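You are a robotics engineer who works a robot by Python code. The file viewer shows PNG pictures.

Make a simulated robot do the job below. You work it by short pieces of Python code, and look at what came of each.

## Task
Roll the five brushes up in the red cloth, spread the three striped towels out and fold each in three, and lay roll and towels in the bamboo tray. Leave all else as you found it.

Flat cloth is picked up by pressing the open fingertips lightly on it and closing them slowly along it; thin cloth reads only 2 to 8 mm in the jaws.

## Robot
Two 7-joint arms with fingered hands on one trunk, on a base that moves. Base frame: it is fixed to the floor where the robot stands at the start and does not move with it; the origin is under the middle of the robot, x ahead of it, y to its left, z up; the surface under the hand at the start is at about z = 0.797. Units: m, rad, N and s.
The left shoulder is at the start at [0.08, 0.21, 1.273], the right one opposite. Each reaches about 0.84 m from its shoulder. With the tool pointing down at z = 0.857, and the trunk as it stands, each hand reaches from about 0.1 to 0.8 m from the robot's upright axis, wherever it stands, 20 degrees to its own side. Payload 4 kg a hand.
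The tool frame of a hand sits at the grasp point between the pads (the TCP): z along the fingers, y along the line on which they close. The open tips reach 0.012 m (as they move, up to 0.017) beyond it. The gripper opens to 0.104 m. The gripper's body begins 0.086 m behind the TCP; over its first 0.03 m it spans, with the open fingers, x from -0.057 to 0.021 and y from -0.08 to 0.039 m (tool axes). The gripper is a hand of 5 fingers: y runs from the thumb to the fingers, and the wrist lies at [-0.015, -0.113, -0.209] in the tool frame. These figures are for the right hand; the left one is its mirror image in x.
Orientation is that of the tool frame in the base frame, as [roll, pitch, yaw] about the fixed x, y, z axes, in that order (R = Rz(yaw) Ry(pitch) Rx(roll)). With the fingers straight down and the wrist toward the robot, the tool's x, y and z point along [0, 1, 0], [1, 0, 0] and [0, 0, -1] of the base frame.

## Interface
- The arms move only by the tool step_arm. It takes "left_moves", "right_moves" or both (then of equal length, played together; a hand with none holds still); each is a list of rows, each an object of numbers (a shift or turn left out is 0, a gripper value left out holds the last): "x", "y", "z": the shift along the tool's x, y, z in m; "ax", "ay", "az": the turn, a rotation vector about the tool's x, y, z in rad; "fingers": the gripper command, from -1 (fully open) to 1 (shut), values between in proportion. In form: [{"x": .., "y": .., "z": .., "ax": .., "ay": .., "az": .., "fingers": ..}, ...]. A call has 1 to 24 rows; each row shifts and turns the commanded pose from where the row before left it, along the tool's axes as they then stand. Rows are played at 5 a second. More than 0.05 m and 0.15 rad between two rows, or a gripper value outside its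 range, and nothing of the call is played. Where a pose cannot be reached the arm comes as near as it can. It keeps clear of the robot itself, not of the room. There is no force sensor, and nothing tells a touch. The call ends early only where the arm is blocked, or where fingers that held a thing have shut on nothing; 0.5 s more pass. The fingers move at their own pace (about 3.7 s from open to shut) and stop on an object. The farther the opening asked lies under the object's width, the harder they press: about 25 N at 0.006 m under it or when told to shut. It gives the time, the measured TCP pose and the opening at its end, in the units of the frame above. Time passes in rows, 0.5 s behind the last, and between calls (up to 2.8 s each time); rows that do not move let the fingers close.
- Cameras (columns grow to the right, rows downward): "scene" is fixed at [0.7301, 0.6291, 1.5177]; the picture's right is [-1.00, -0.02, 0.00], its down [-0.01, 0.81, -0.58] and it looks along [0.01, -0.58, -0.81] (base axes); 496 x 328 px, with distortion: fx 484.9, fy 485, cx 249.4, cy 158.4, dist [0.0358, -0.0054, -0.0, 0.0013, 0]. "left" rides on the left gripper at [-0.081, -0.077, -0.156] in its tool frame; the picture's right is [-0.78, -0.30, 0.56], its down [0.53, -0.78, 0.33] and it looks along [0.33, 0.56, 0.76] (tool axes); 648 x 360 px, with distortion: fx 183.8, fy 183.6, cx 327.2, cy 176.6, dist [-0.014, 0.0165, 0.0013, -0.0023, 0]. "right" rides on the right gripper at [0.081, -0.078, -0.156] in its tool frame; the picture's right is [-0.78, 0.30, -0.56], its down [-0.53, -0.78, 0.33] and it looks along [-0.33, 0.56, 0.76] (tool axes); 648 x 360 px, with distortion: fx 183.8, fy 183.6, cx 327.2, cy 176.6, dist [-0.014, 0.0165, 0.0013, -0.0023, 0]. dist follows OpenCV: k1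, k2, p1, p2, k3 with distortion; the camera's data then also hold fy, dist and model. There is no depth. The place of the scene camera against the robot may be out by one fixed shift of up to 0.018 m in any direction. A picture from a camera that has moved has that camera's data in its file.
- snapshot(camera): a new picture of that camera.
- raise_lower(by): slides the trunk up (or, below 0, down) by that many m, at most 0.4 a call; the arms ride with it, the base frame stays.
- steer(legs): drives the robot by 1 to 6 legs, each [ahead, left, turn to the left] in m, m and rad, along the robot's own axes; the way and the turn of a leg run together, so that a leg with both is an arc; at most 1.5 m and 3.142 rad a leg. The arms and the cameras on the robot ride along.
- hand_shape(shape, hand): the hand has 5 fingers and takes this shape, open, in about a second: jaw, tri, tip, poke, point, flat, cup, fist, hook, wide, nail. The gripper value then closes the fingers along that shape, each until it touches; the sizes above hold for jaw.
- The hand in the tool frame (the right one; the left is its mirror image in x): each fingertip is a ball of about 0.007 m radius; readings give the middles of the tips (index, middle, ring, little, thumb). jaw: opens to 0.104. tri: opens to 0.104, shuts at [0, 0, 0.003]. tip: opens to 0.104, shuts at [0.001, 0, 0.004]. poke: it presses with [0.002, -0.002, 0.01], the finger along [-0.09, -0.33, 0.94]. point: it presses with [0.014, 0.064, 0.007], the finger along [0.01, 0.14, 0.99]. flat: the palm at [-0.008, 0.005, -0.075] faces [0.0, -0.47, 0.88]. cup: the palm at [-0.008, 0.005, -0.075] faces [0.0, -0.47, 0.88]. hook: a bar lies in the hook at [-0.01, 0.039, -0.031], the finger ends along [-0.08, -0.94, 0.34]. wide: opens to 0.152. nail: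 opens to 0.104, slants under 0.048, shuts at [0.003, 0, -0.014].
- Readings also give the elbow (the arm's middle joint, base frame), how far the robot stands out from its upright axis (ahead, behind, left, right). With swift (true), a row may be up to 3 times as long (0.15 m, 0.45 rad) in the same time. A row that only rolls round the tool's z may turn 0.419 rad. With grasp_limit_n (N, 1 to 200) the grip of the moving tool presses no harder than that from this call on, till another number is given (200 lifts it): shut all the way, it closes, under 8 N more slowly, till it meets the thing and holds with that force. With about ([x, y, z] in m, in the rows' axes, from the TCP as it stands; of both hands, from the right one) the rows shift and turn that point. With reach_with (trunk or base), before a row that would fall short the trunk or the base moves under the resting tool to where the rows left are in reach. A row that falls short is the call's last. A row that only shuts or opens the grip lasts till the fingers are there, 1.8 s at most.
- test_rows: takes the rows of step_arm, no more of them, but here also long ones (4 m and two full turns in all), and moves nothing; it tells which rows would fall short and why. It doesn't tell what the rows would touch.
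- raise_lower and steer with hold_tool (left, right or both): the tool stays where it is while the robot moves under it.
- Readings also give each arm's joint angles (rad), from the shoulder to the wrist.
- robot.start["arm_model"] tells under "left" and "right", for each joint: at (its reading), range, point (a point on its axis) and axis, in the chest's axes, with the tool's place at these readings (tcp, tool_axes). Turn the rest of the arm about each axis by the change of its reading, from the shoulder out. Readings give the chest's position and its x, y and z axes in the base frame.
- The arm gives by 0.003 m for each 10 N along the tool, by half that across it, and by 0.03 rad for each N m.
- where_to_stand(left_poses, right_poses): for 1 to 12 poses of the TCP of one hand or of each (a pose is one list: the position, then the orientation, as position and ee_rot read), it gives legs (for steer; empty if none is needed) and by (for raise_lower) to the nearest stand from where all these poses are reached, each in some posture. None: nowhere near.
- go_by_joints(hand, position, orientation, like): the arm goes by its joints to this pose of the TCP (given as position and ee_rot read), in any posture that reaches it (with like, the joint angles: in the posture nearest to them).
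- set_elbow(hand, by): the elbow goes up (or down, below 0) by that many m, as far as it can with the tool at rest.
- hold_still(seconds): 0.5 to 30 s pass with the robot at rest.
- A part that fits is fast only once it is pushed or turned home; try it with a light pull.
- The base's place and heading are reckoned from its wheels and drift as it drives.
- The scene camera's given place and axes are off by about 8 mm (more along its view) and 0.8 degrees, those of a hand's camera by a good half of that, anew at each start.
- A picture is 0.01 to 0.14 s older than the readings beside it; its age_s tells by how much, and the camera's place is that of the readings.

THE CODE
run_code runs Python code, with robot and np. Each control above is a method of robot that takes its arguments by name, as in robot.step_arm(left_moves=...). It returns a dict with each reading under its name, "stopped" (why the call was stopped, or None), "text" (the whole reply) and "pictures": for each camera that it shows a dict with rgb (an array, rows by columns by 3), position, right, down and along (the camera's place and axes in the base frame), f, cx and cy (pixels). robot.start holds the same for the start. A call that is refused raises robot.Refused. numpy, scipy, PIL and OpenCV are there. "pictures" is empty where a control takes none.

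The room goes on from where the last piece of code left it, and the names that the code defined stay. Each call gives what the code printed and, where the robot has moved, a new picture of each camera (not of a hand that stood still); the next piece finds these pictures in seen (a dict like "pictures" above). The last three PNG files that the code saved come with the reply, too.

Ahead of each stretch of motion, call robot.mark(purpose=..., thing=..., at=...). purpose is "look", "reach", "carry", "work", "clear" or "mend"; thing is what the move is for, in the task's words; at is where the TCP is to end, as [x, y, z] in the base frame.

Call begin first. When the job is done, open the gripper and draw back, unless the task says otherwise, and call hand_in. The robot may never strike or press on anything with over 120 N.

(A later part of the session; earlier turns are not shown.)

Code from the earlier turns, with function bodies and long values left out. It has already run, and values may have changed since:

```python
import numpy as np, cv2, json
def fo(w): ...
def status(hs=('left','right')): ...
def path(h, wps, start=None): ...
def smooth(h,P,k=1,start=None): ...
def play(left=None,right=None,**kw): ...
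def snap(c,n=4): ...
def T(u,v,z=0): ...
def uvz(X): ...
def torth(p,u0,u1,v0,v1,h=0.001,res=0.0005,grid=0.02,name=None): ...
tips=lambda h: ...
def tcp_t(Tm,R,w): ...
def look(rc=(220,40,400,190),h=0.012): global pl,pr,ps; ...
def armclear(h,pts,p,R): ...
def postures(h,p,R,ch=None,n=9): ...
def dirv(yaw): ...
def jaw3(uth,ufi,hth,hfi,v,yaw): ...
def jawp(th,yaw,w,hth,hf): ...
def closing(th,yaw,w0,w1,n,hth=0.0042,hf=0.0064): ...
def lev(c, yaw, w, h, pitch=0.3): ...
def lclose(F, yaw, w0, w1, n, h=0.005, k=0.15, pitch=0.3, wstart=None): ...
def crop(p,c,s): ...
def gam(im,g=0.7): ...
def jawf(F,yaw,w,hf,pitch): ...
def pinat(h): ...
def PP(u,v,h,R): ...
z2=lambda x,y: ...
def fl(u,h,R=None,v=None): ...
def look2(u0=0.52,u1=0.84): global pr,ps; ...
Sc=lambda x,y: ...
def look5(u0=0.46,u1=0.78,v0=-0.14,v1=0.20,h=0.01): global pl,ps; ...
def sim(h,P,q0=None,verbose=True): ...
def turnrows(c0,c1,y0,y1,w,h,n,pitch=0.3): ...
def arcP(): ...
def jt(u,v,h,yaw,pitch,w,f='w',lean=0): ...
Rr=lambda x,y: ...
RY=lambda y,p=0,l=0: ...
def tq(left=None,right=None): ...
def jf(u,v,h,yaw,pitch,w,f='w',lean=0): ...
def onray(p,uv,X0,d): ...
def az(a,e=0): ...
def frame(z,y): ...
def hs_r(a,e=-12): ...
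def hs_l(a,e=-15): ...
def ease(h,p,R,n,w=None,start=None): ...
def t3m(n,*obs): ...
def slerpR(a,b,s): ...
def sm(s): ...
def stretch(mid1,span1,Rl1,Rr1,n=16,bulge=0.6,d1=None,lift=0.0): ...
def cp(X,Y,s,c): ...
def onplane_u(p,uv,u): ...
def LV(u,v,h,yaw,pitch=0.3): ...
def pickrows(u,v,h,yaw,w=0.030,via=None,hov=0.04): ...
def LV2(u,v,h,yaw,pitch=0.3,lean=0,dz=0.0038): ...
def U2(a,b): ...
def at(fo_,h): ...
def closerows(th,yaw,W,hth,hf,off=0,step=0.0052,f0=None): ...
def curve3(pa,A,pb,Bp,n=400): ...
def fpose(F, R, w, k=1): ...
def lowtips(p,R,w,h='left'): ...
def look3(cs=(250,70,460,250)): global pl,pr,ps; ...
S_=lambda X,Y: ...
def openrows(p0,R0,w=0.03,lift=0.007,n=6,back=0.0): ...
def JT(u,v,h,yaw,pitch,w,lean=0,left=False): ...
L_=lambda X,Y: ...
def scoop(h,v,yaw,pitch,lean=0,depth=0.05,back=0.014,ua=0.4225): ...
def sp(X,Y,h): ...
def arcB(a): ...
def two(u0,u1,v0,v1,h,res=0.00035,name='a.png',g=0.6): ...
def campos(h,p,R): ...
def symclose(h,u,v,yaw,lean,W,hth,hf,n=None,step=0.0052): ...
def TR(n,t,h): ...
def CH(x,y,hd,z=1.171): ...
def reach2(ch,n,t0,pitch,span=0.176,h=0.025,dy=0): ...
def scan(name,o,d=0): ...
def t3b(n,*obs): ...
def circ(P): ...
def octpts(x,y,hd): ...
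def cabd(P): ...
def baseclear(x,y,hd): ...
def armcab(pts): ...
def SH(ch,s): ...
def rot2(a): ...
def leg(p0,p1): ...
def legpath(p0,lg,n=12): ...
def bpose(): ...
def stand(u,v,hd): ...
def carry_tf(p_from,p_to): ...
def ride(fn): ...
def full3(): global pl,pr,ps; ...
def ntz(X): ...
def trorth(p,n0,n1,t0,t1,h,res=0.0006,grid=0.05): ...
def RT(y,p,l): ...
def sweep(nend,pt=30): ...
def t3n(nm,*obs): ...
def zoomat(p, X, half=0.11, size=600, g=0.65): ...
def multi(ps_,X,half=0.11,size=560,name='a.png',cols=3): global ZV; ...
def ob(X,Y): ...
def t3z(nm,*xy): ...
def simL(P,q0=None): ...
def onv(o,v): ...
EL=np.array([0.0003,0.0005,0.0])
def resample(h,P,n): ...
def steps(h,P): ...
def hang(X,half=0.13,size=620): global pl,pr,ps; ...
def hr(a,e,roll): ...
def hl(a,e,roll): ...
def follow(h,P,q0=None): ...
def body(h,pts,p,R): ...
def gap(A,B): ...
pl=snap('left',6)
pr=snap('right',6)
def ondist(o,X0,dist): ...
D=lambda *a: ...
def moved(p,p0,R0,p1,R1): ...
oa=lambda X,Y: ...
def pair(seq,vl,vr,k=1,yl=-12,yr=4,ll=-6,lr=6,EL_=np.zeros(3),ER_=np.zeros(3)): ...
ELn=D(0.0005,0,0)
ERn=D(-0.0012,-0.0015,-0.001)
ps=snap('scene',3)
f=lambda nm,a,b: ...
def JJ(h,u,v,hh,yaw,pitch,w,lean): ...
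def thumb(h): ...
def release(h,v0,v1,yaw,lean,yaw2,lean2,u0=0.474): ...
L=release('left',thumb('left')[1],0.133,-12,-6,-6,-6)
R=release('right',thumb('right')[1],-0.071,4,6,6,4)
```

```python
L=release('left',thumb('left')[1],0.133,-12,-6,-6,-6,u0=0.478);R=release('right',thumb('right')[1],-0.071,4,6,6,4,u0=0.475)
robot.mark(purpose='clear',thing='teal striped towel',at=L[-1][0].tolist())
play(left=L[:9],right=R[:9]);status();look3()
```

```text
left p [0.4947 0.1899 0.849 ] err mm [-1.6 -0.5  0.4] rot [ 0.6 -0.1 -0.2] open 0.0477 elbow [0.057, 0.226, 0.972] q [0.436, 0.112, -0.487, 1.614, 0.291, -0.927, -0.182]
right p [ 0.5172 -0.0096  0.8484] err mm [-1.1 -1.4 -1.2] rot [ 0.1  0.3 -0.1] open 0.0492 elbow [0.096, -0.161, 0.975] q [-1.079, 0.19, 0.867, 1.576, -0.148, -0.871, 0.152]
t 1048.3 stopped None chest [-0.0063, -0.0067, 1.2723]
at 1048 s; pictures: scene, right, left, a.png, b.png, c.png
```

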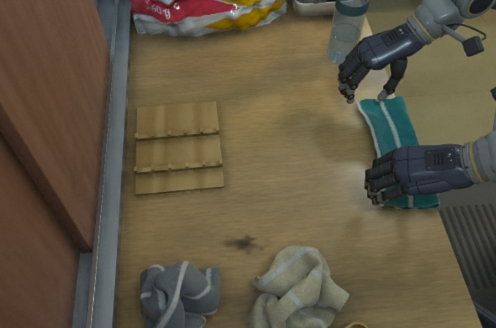

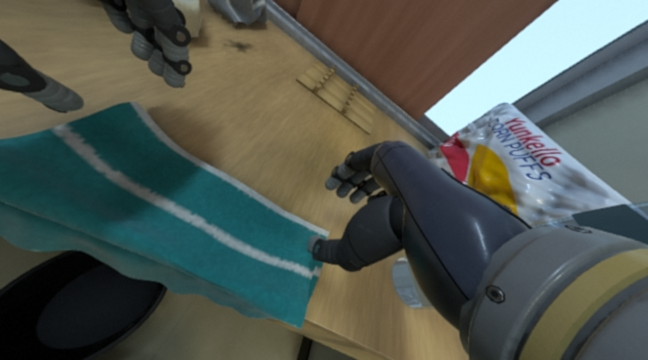

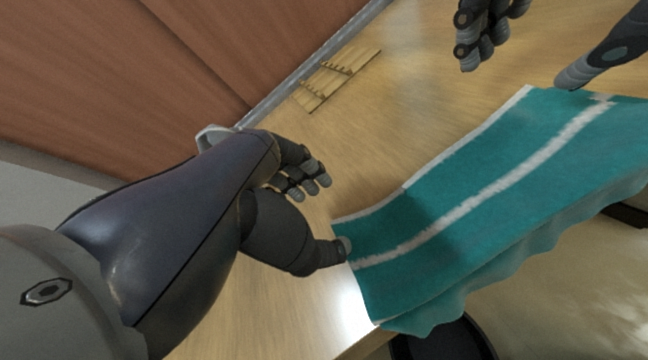

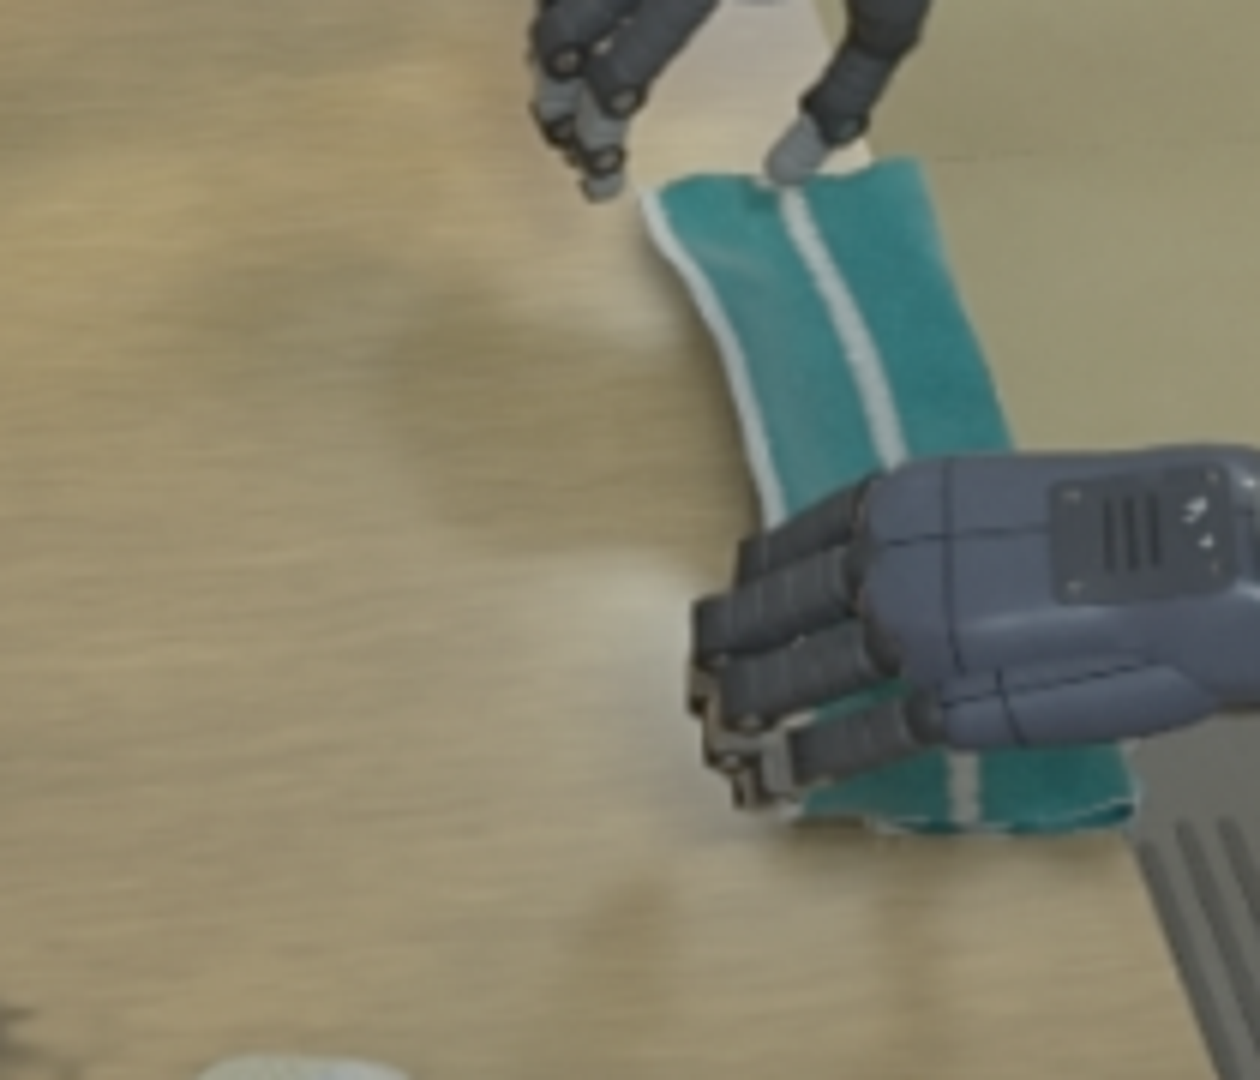

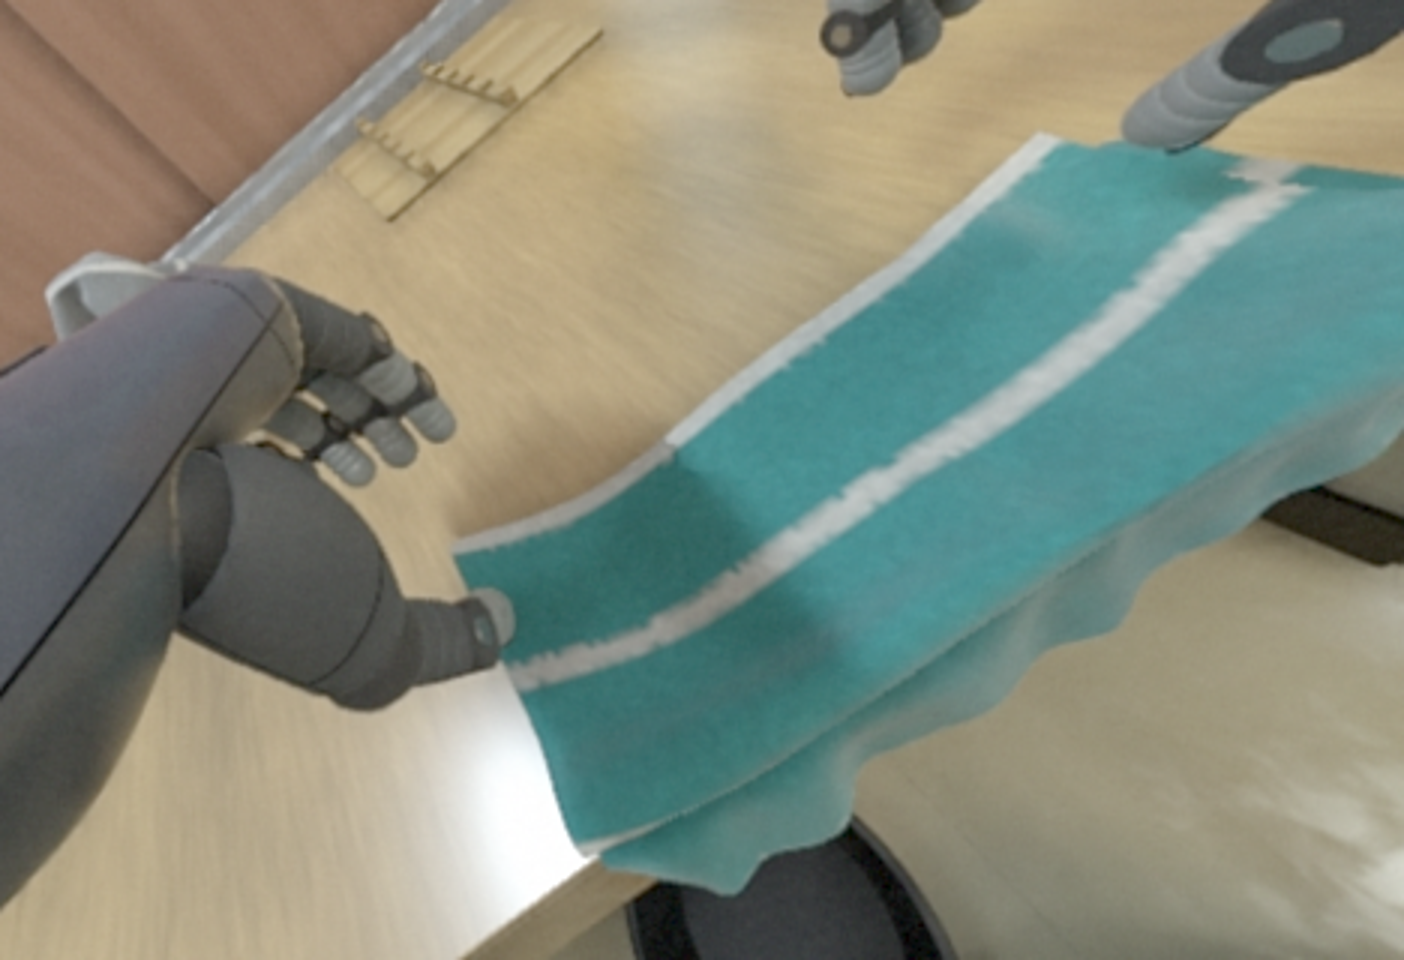

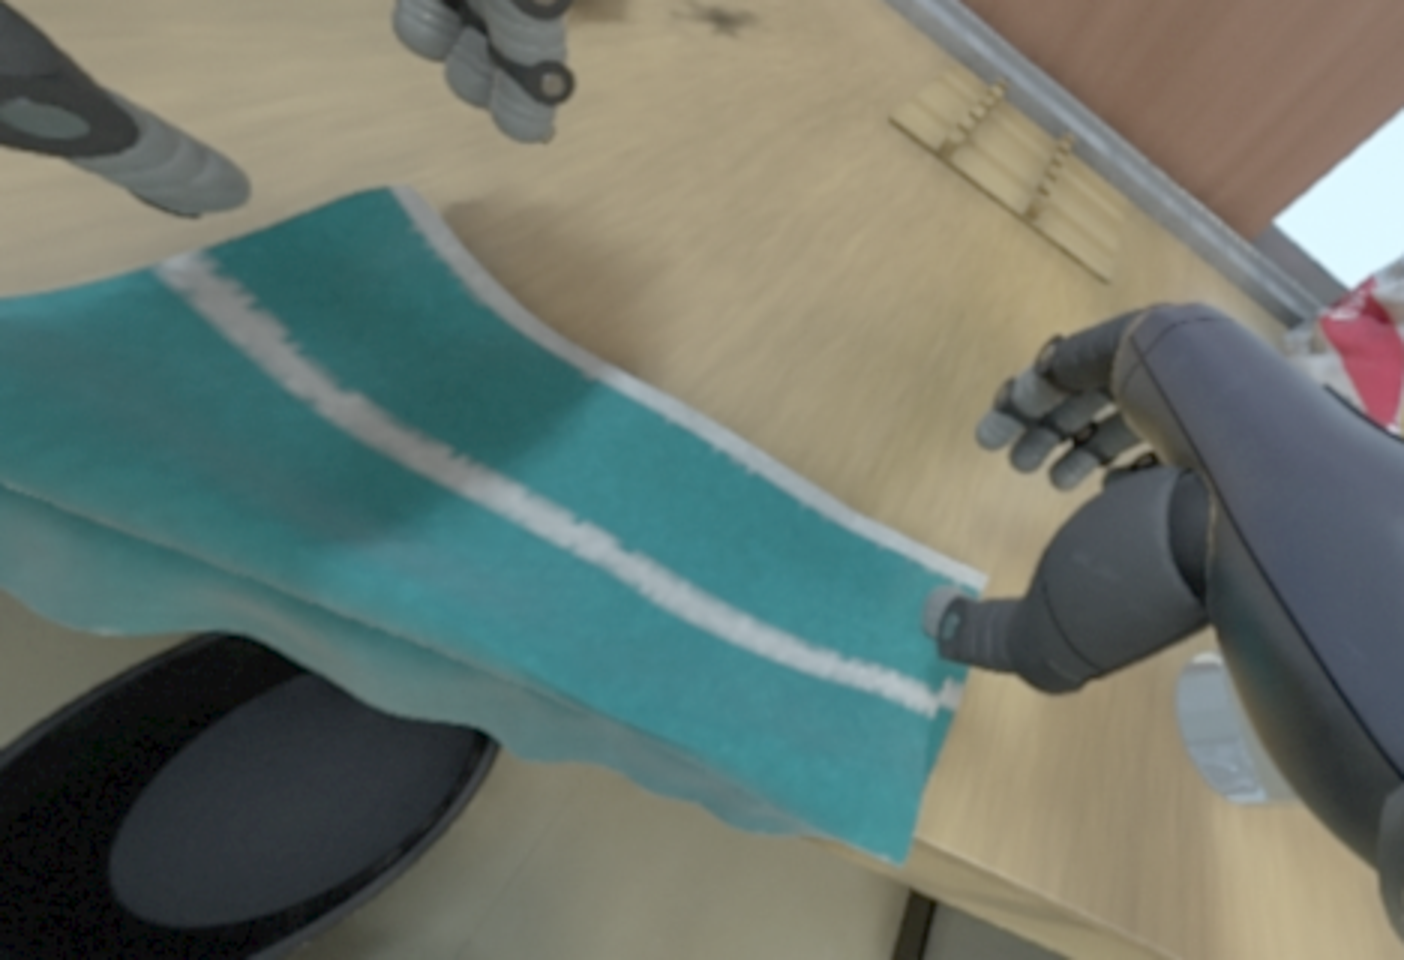

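```python
two(0.38,0.55,-0.13,0.19,0.008,res=0.0003,name='b.png');plA,prA=pl,pr
robot.mark(purpose='reach',thing='teal striped towel',at=L[-1][0].tolist())
play(left=L[9:],right=R[9:]);status()
hang(T(0.43,0.03,0.0),0.16,640)
```

```text
left p [0.4003 0.1764 0.8544] err mm [-1.6 -0.9  0.9] rot [ 0.5  0.3 -0.1] open 0.0567 elbow [-0.09, 0.312, 1.026] q [-0.778, -0.546, 0.297, 1.717, 1.192, 0.325, -0.871]
right p [ 0.4256 -0.0196  0.853 ] err mm [-0.3 -0.6 -1.5] rot [0.1 0.4 0.3] open 0.0555 elbow [0.048, -0.338, 1.005] q [-1.176, -0.412, 0.307, 1.651, -1.529, -0.67, 1.895]
t 1051.2 stopped None chest [-0.0076, -0.0071, 1.2725]
at 1051 s; pictures: scene, right, left, b.png, a.png
```

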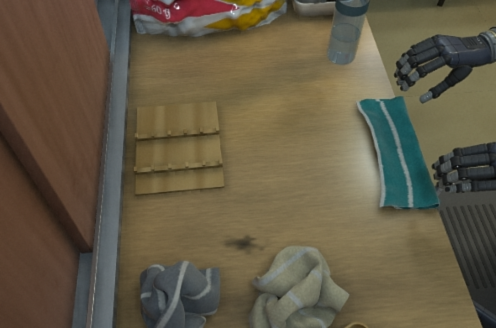

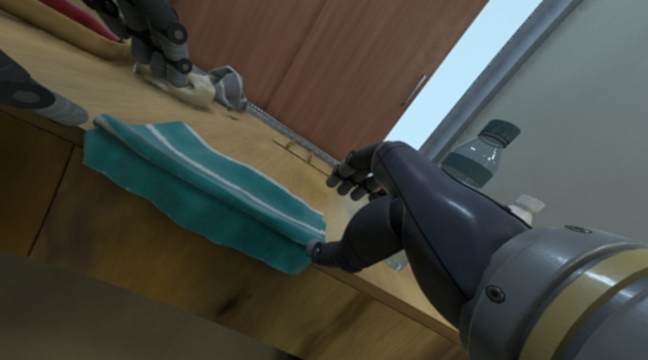

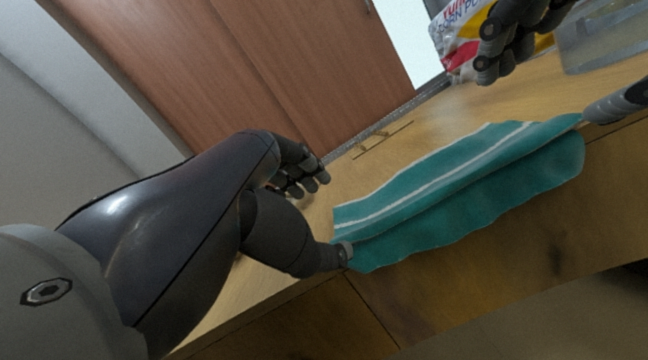

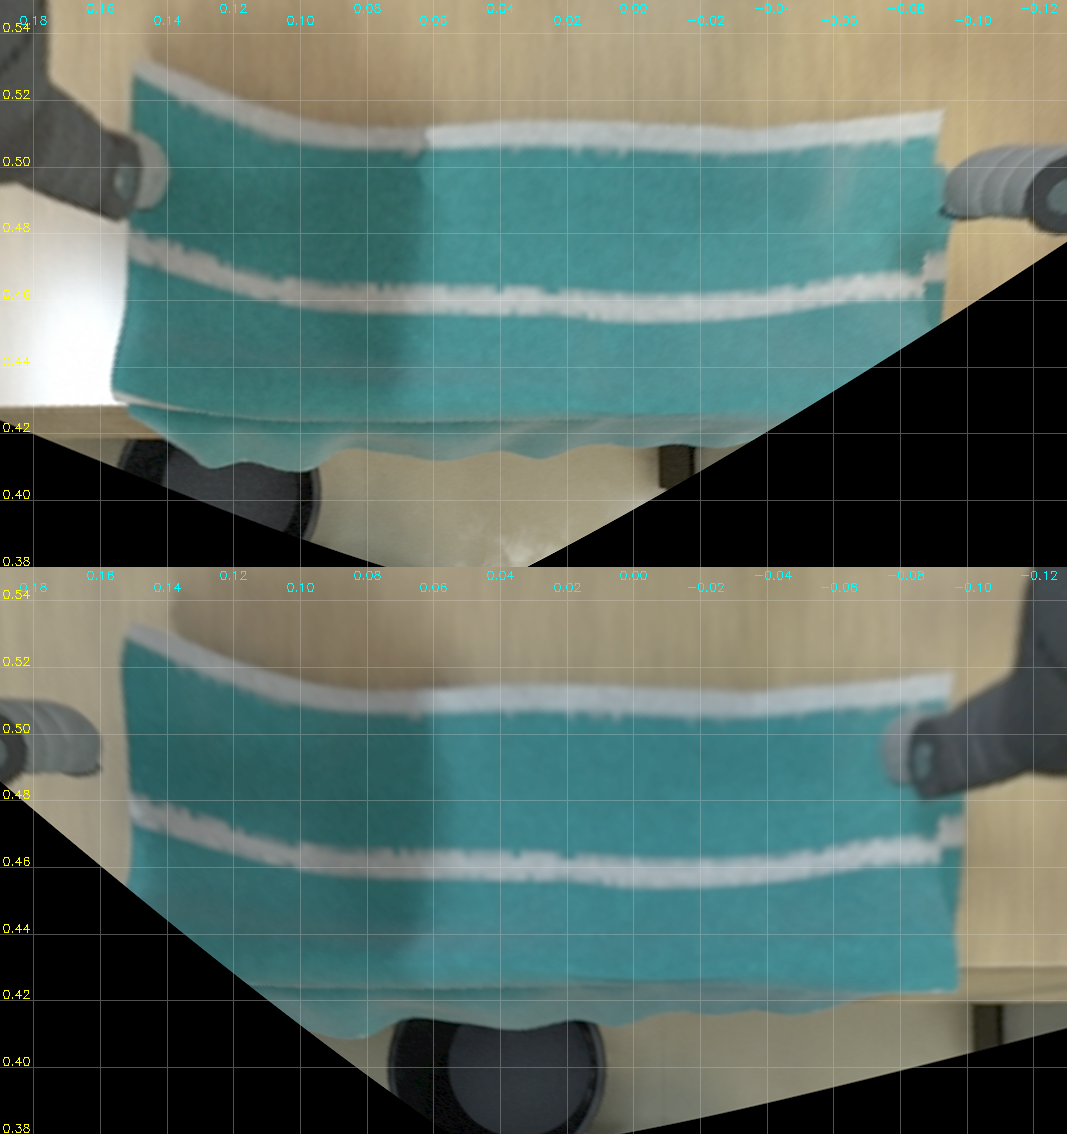

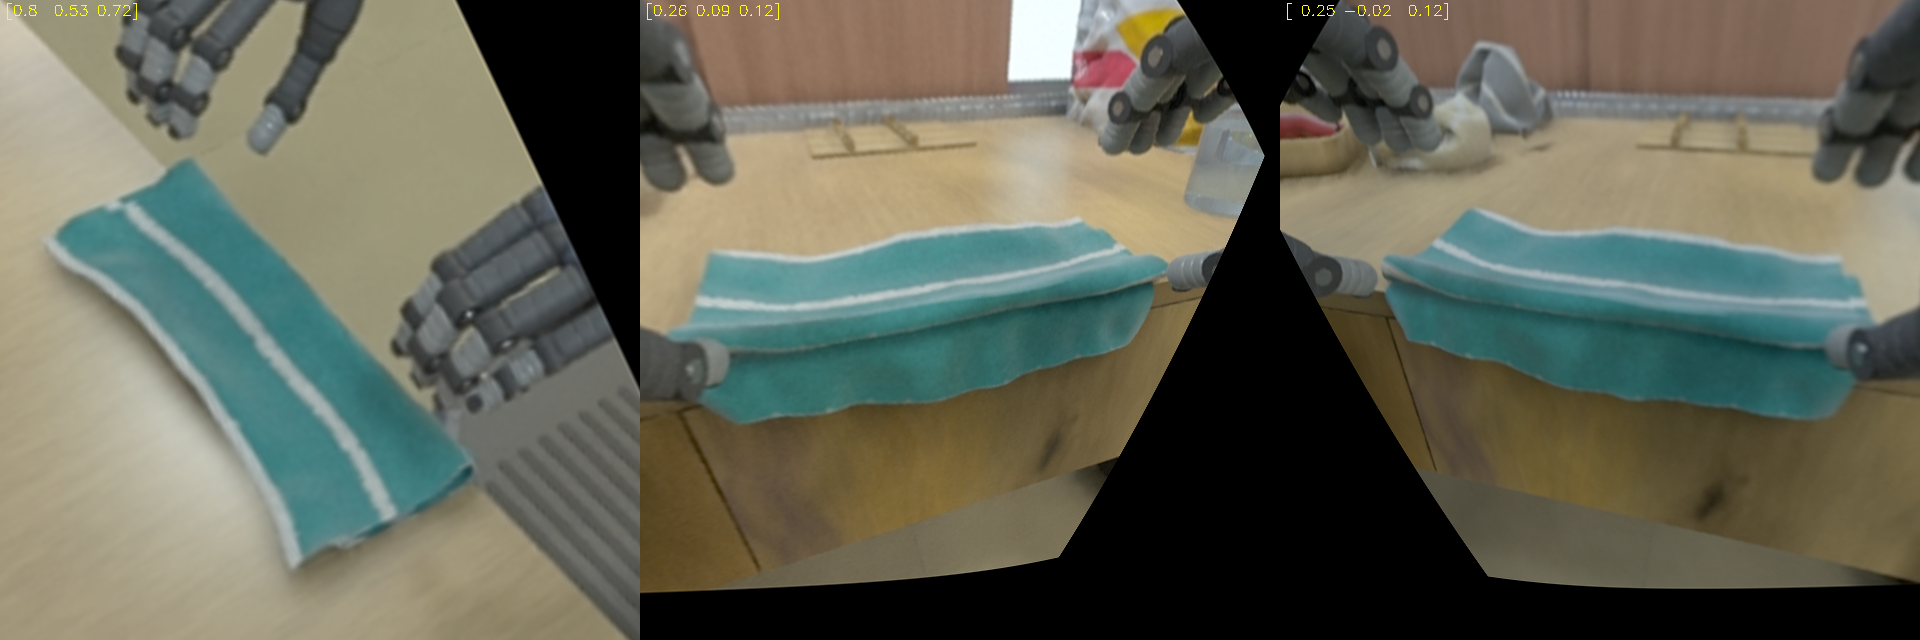

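```python
t3z('hemL',(745,423),(1408,340));t3z('hemR',(1125,346),(1832,417))
t3z('foldR',(1165,263),(1872,335));t3z('foldL',(668,332),(1385,260),(471,466))
t3z('topL',(712,252),(1476,210),(295,567));t3z('topR',(1080,219),(1841,258),(48,240))
A=[ob(*a)[1] for a in [(770,418),(800,414),(850,406),(940,402),(1000,384),(1060,366),(1100,351)]]
B=[ob(*a)[1] for a in [(1408,340),(1440,344),(1470,358),(1520,368),(1555,386),(1610,391),(1690,402),(1740,408),(1790,418),(1832,417)]]
print(curve3(pl,A,pr,B))
multi([plA,prA,pl,pr],T(0.425,0.125,-0.01),half=0.06,size=480,cols=4,name='a.png')
multi([plA,prA,pl,pr],T(0.425,-0.07,-0.01),half=0.06,size=480,cols=4,name='b.png')
```

```text
hemL [ 0.414  0.134 -0.021] [0.1 0.1]
hemR [ 0.447 -0.096 -0.058] [2.9 2.9]
foldR [ 0.428 -0.09   0.013] [0.4 0.4]
foldL [0.436 0.154 0.016] [1.4 1.5 0.5]
topL [0.53  0.149 0.011] [1.6 0.8 1.1]
topR [ 0.514 -0.092  0.008] [1.3 2.3 1. ]
[[ 0.399  0.12  -0.008  0.   ]
 [ 0.428  0.114 -0.036  0.   ]
 [ 0.455  0.09  -0.064  0.   ]
 [ 0.408  0.048 -0.03   0.001]
 [ 0.388  0.026 -0.008  0.   ]
 [ 0.386 -0.002 -0.004  0.   ]
 [ 0.407 -0.041 -0.021  0.   ]]
at 1051 s; pictures: a.png, b.png
```

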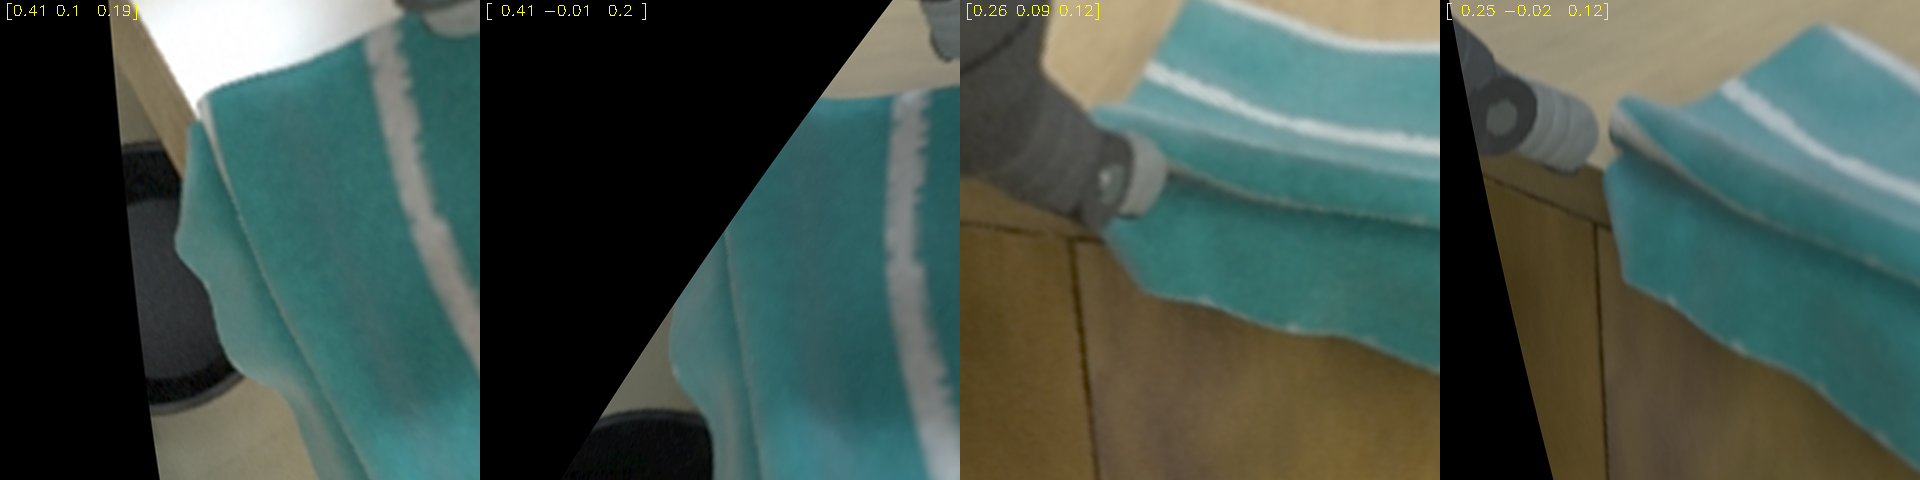

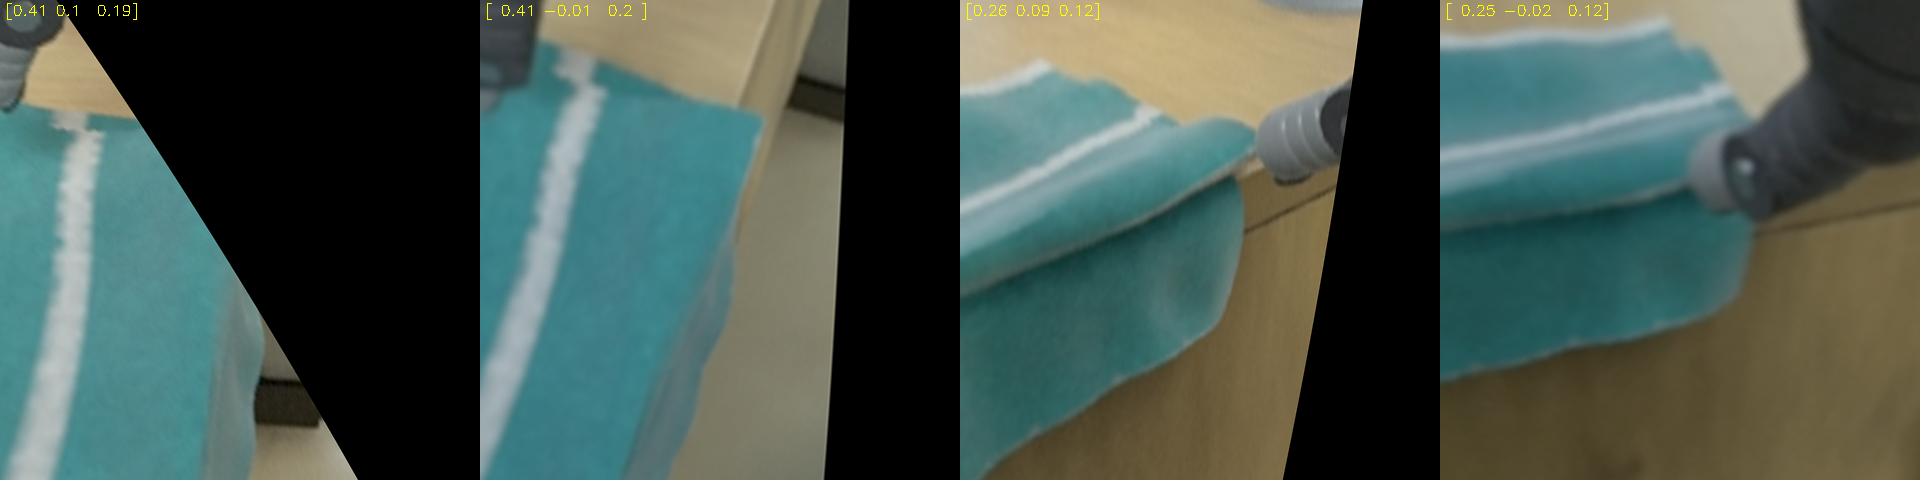

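```python
multi([plA,prA,pl,pr],T(0.425,0.03,-0.01),half=0.15,size=800,cols=2,name='a.png')
```

```text
at 1051 s; pictures: a.png
```

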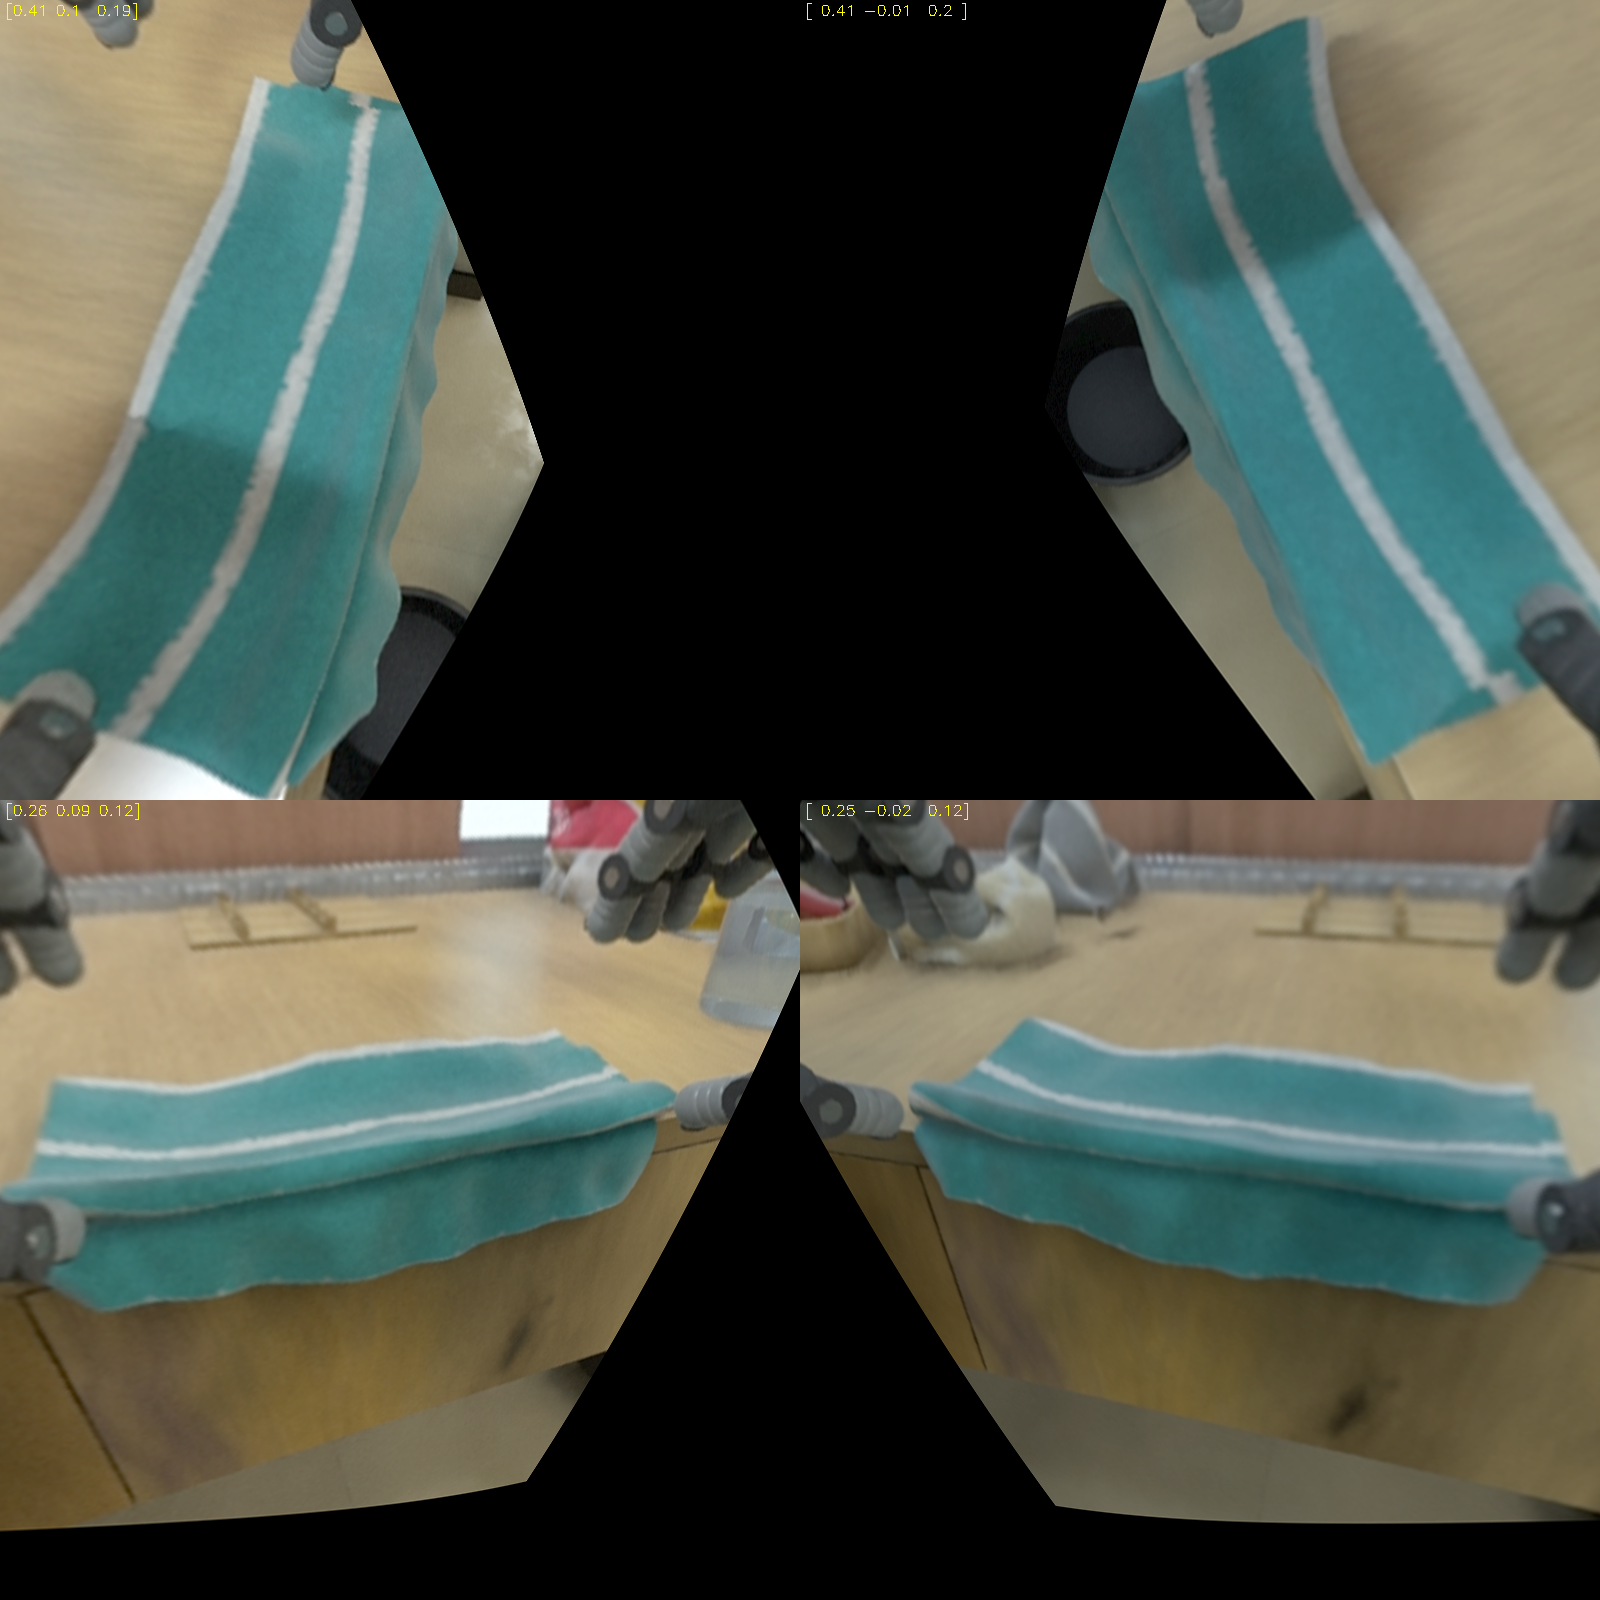

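```python
A=[ob(*a)[1] for a in [(102,1310),(150,1302),(200,1295),(250,1285),(360,1280),(460,1256),(540,1228),(600,1210),(622,1202)]]
B=[ob(*a)[1] for a in [(292,785),(330,745),(376,700),(380,660),(402,598),(388,555),(420,460),(422,420),(438,380),(434,335),(446,295),(458,235)]]
print(curve3(pl,A,plA,B))
A=[ob(*a)[1] for a in [(1080,1232),(1180,1264),(1300,1280),(1400,1295),(1450,1302),(1490,1304),(1515,1298)]]
B=[ob(*a)[1] for a in [(1095,265),(1135,305),(1160,390),(1190,440),(1200,475),(1228,505),(1245,555),(1268,585),(1278,620),(1312,662),(1335,700)]]
print(curve3(pr,A,prA,B))
t3z('hemL',(102,1310),(376,700),(948,1198))
```

```text
[[ 0.413  0.135 -0.019  0.   ]
 [ 0.411  0.121 -0.018  0.   ]
 [ 0.409  0.106 -0.019  0.   ]
 [ 0.414  0.089 -0.024  0.   ]
 [ 0.413  0.05  -0.035  0.   ]
 [ 0.413  0.009 -0.035  0.   ]
 [ 0.418 -0.03  -0.035  0.   ]
 [ 0.418 -0.06  -0.034  0.   ]
 [ 0.418 -0.067 -0.033  0.006]]
[[ 0.418  0.078 -0.031  0.   ]
 [ 0.415  0.035 -0.035  0.   ]
 [ 0.419 -0.011 -0.036  0.   ]
 [ 0.42  -0.048 -0.035  0.   ]
 [ 0.421 -0.065 -0.035  0.   ]
 [ 0.424 -0.079 -0.035  0.   ]
 [ 0.425 -0.086 -0.031  0.   ]]
hemL [ 0.41   0.132 -0.018] [2.8 1.4 1.8]
at 1051 s; pictures: none, as the robot has not moved
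```

```python
def under(h,v,yaw,lean,depth,arc,W):
    J=lambda u,hh,w,pt=60:JJ(h,u,v,hh,yaw,pt,w,lean)
    P=path(h,[(*J(0.386,-0.008,0.066,52),W,3),(*J(0.392,-depth,W),W,3),(*J(arc[0][0],-depth,W),W,3)])
    P=smooth(h,P,1);w=W
    for u,hh in arc[1:]:
        w=max(w-0.005,0.04);P.append((*J(u,hh,w),fo(w)))
    return P
arcR=[(0.4235,-0.048),(0.421,-0.042),(0.413,-0.036),(0.406,-0.027),(0.405,-0.018),(0.412,-0.012),(0.421,-0.0095)]
arcL=[(0.421,-0.036),(0.420,-0.029),(0.416,-0.023),(0.413,-0.018),(0.413,-0.014),(0.416,-0.011),(0.421,-0.0095)]
L=under('left',0.124,-6,-6,0.036,arcL,0.066);R=under('right',-0.068,6,4,0.049,arcR,0.075)
print(tq(L,R),steps('left',L),steps('right',R));simL(L);sim('right',R)
for P,nm in((L,'L'),(R,'R')):
    print(nm,[tuple(uvz(p+Q@np.array([0,w/2+0.007,0.004]))[[0,2]].round(3)) for (p,Q,f) in P for w in [(1-f)*0.052]])
```

```text
(True, 'every row is in reach') (0.011, 0.058) (0.011, 0.058)
L err 0.0000 cab 0.100 margin 0.60 elbow [0.01 0.32 0.21] [-1.17 -0.41  0.44  1.19  0.76  0.94 -0.34]
err 0.0000 bottle 0.169 margin 0.36 elbow_h 0.18 q [-1.39 -0.27  0.45  1.16 -2.14 -1.01  2.53]
L [(np.float64(0.446), np.float64(0.072)), (np.float64(0.441), np.float64(0.064)), (np.float64(0.437), np.float64(0.056)), (np.float64(0.435), np.float64(0.048)), (np.float64(0.434), np.float64(0.041)), (np.float64(0.435), np.float64(0.036)), (np.float64(0.442), np.float64(0.033)), (np.float64(0.452), np.float64(0.033)), (np.float64(0.462), np.float64(0.033)), (np.float64(0.458), np.float64(0.036)), (np.float64(0.452), np.float64(0.038)), (np.float64(0.446), np.float64(0.038)), (np.float64(0.444), np.float64(0.038)), (np.float64(0.444), np.float64(0.037)), (np.float64(0.449), np.float64(0.037))]
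R [(np.float64(0.451), np.float64(0.076)), (np.float64(0.446), np.float64(0.068)), (np.float64(0.441), np.float64(0.059)), (np.float64(0.44), np.float64(0.05)), (np.float64(0.439), np.float64(0.039)), (np.float64(0.441), np.float64(0.032)), (np.float64(0.449), np.float64(0.029)), (np.float64(0.46), np.float64(0.029)), (np.float64(0.47), np.float64(0.029)), (np.float64(0.465), np.float64(0.032)), (np.float64(0.455), np.float64(0.034)), (np.float64(0.445), np.float64(0.038)), (np.float64(0.442), np.float64(0.043)), (np.float64(0.446), np.float64(0.045)), (np.float64(0.453), np.float64(0.043))]
at 1051 s; pictures: scene
```

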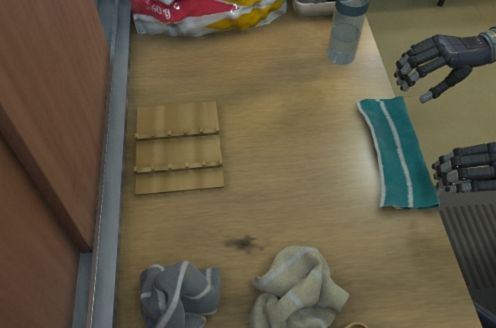

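```python
robot.mark(purpose='reach',thing='teal striped towel',at=L[-1][0].tolist())
play(left=L,right=R);status()
ps=snap('scene',3);pl=snap('left',3);pr=snap('right',3)
multi([ps,pl,pr],T(0.42,0.124,0.0),half=0.06,size=600,name='a.png');multi([ps,pl,pr],T(0.42,-0.068,0.0),half=0.06,size=600,name='b.png')
```

```text
left p [0.4136 0.1706 0.814 ] err mm [-1.5 -0.6  0.9] rot [0.5 0.2 0. ] open 0.039 elbow [-0.029, 0.324, 1.005] q [-1.14, -0.415, 0.412, 1.22, 0.764, 0.929, -0.354]
right p [ 0.4385 -0.0168  0.8149] err mm [-0.8 -1.  -1.3] rot [0.1 0.3 0.3] open 0.0435 elbow [0.075, -0.306, 0.989] q [-1.363, -0.276, 0.424, 1.161, -2.152, -1.014, 2.541]
t 1054.7 stopped None chest [-0.0072, -0.007, 1.2725]
at 1055 s; pictures: scene, right, left, a.png, b.png
```

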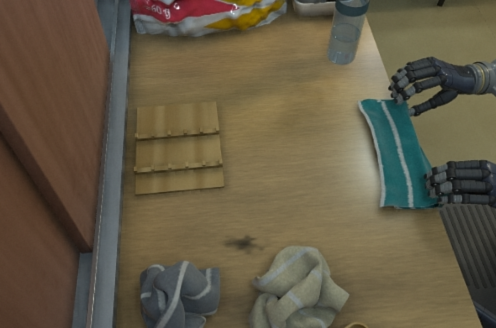

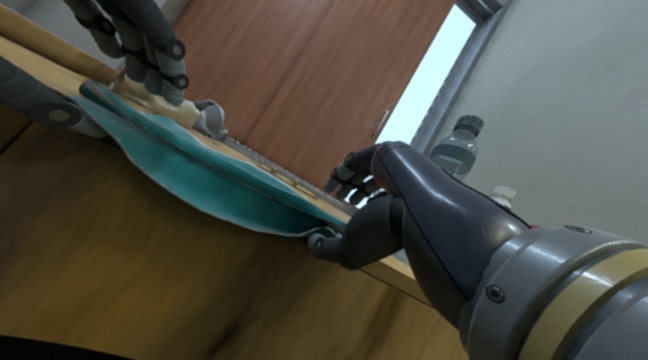

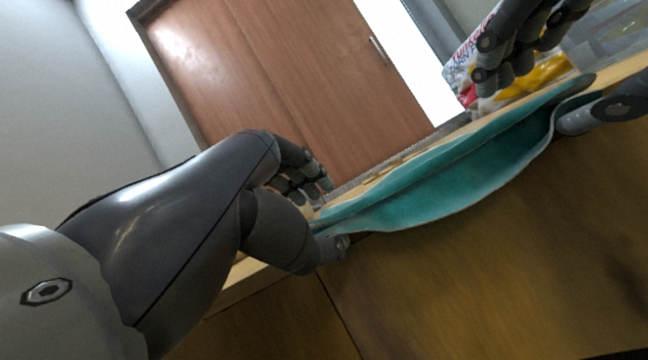

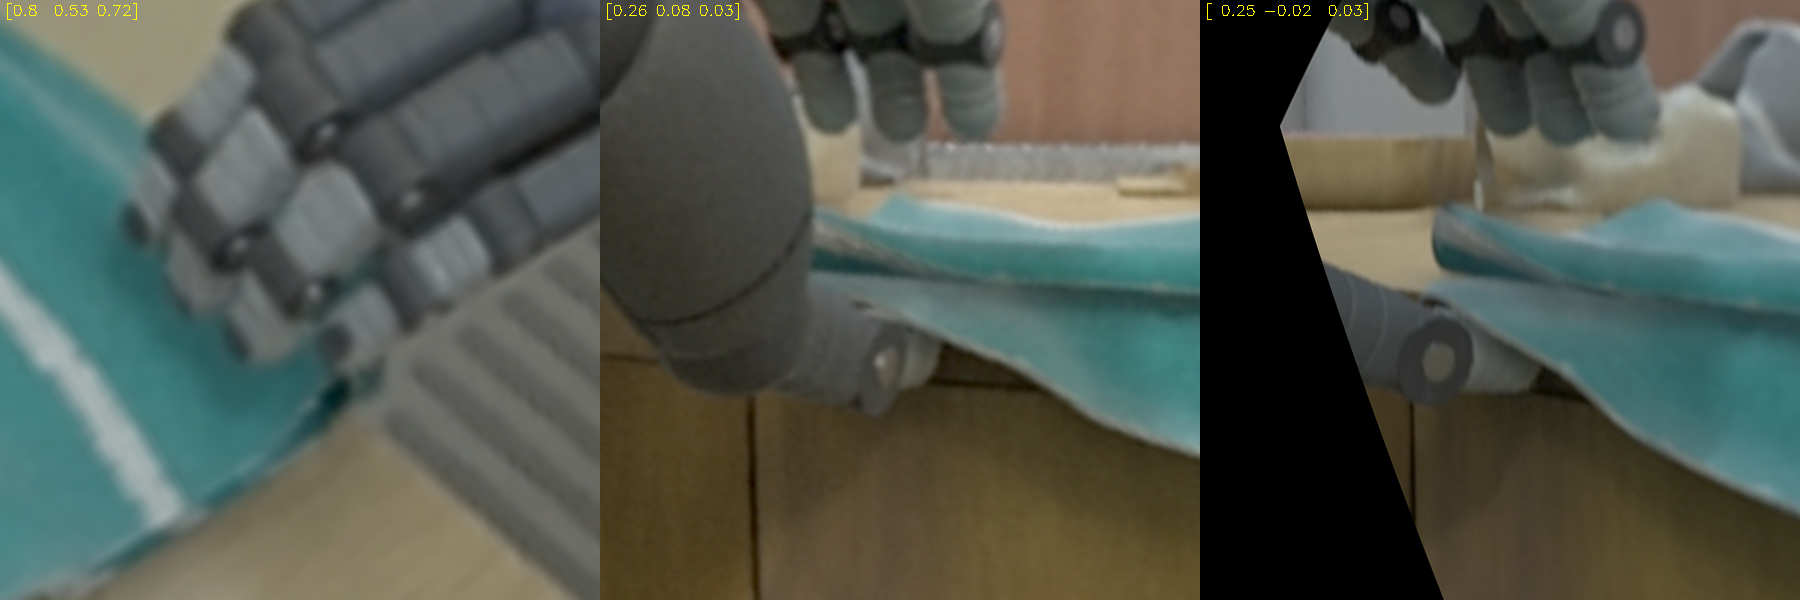

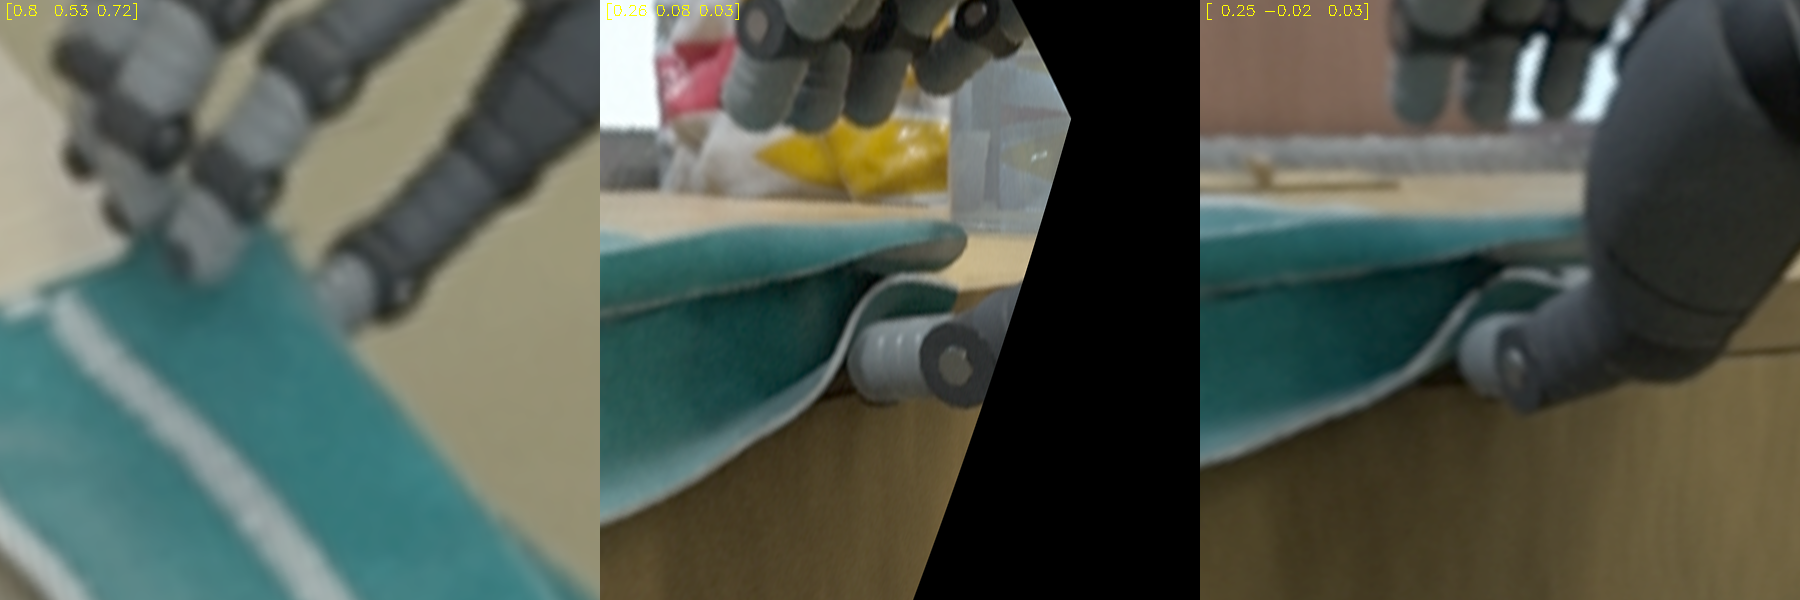

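```python
def FT(h,uf,hf,ut,ht,v,yaw,lean):
    Dd=np.hypot(uf-ut,hf-ht);pt=np.degrees(np.arctan2(hf-ht,uf-ut))+np.degrees(0.001/Dd);w=max(Dd-0.0146,0)
    return (*JJ(h,ut,v,ht,yaw,pt,w,lean),fo(w))
def ftpath(h,keys,v,yaw,lean):
    P=[];a=np.array(keys[0][:4])
    for k in keys[1:]:
        b=np.array(k[:4]);n=k[4]
        P+=[FT(h,*(a+(b-a)*i/n),v,yaw,lean) for i in range(1,n+1)];a=b
    return P
L=ftpath('left',[(0.448,0.037,0.421,-0.0095),(0.463,0.022,0.421,-0.012,3),(0.466,0.0115,0.421,-0.016,2),(0.447,0.0115,0.421,-0.010,4)],0.124,-6,-6)
R=ftpath('right',[(0.451,0.041,0.421,-0.0095),(0.459,0.023,0.421,-0.012,3),(0.459,0.0115,0.421,-0.016,2),(0.445,0.0115,0.421,-0.010,4)],-0.068,6,4)
print(tq(L,R),steps('left',L),steps('right',R),[round((1-f)*0.052,3) for p,Q,f in L])
robot.mark(purpose='reach',thing='teal striped towel',at=L[-1][0].tolist())
play(left=L,right=R,grasp_limit_n=18);status()
ps=snap('scene',3);pl=snap('left',3);pr=snap('right',3)
multi([ps,pl,pr],T(0.43,0.124,0.0),half=0.07,size=600,name='a.png');multi([ps,pl,pr],T(0.43,-0.068,0.0),half=0.07,size=600,name='b.png')
torth(ps,0.38,0.55,-0.13,0.19,0.008,res=0.0003,name='c.png');
```

```text
(True, 'every row is in reach') (0.004, 0.123) (0.004, 0.104) [0.038, 0.039, 0.039, 0.039, 0.038, 0.033, 0.029, 0.024, 0.019]
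left p [0.4129 0.17   0.8012] err mm [-1.9 -1.2  0.5] rot [0.3 0.2 0.1] open 0.0207 elbow [-0.069, 0.29, 1.008] q [-0.744, -0.429, 0.288, 1.485, 0.836, 0.365, -0.545]
right p [ 0.4361 -0.0174  0.8004] err mm [-0.7 -1.1 -1.2] rot [-0.1  0.3  0.1] open 0.0177 elbow [0.059, -0.317, 0.995] q [-1.22, -0.328, 0.358, 1.389, -1.808, -0.691, 2.208]
t 1058.1 stopped None chest [-0.0075, -0.0072, 1.2727]
at 1059 s; pictures: scene, right, left, a.png, b.png, c.png
```

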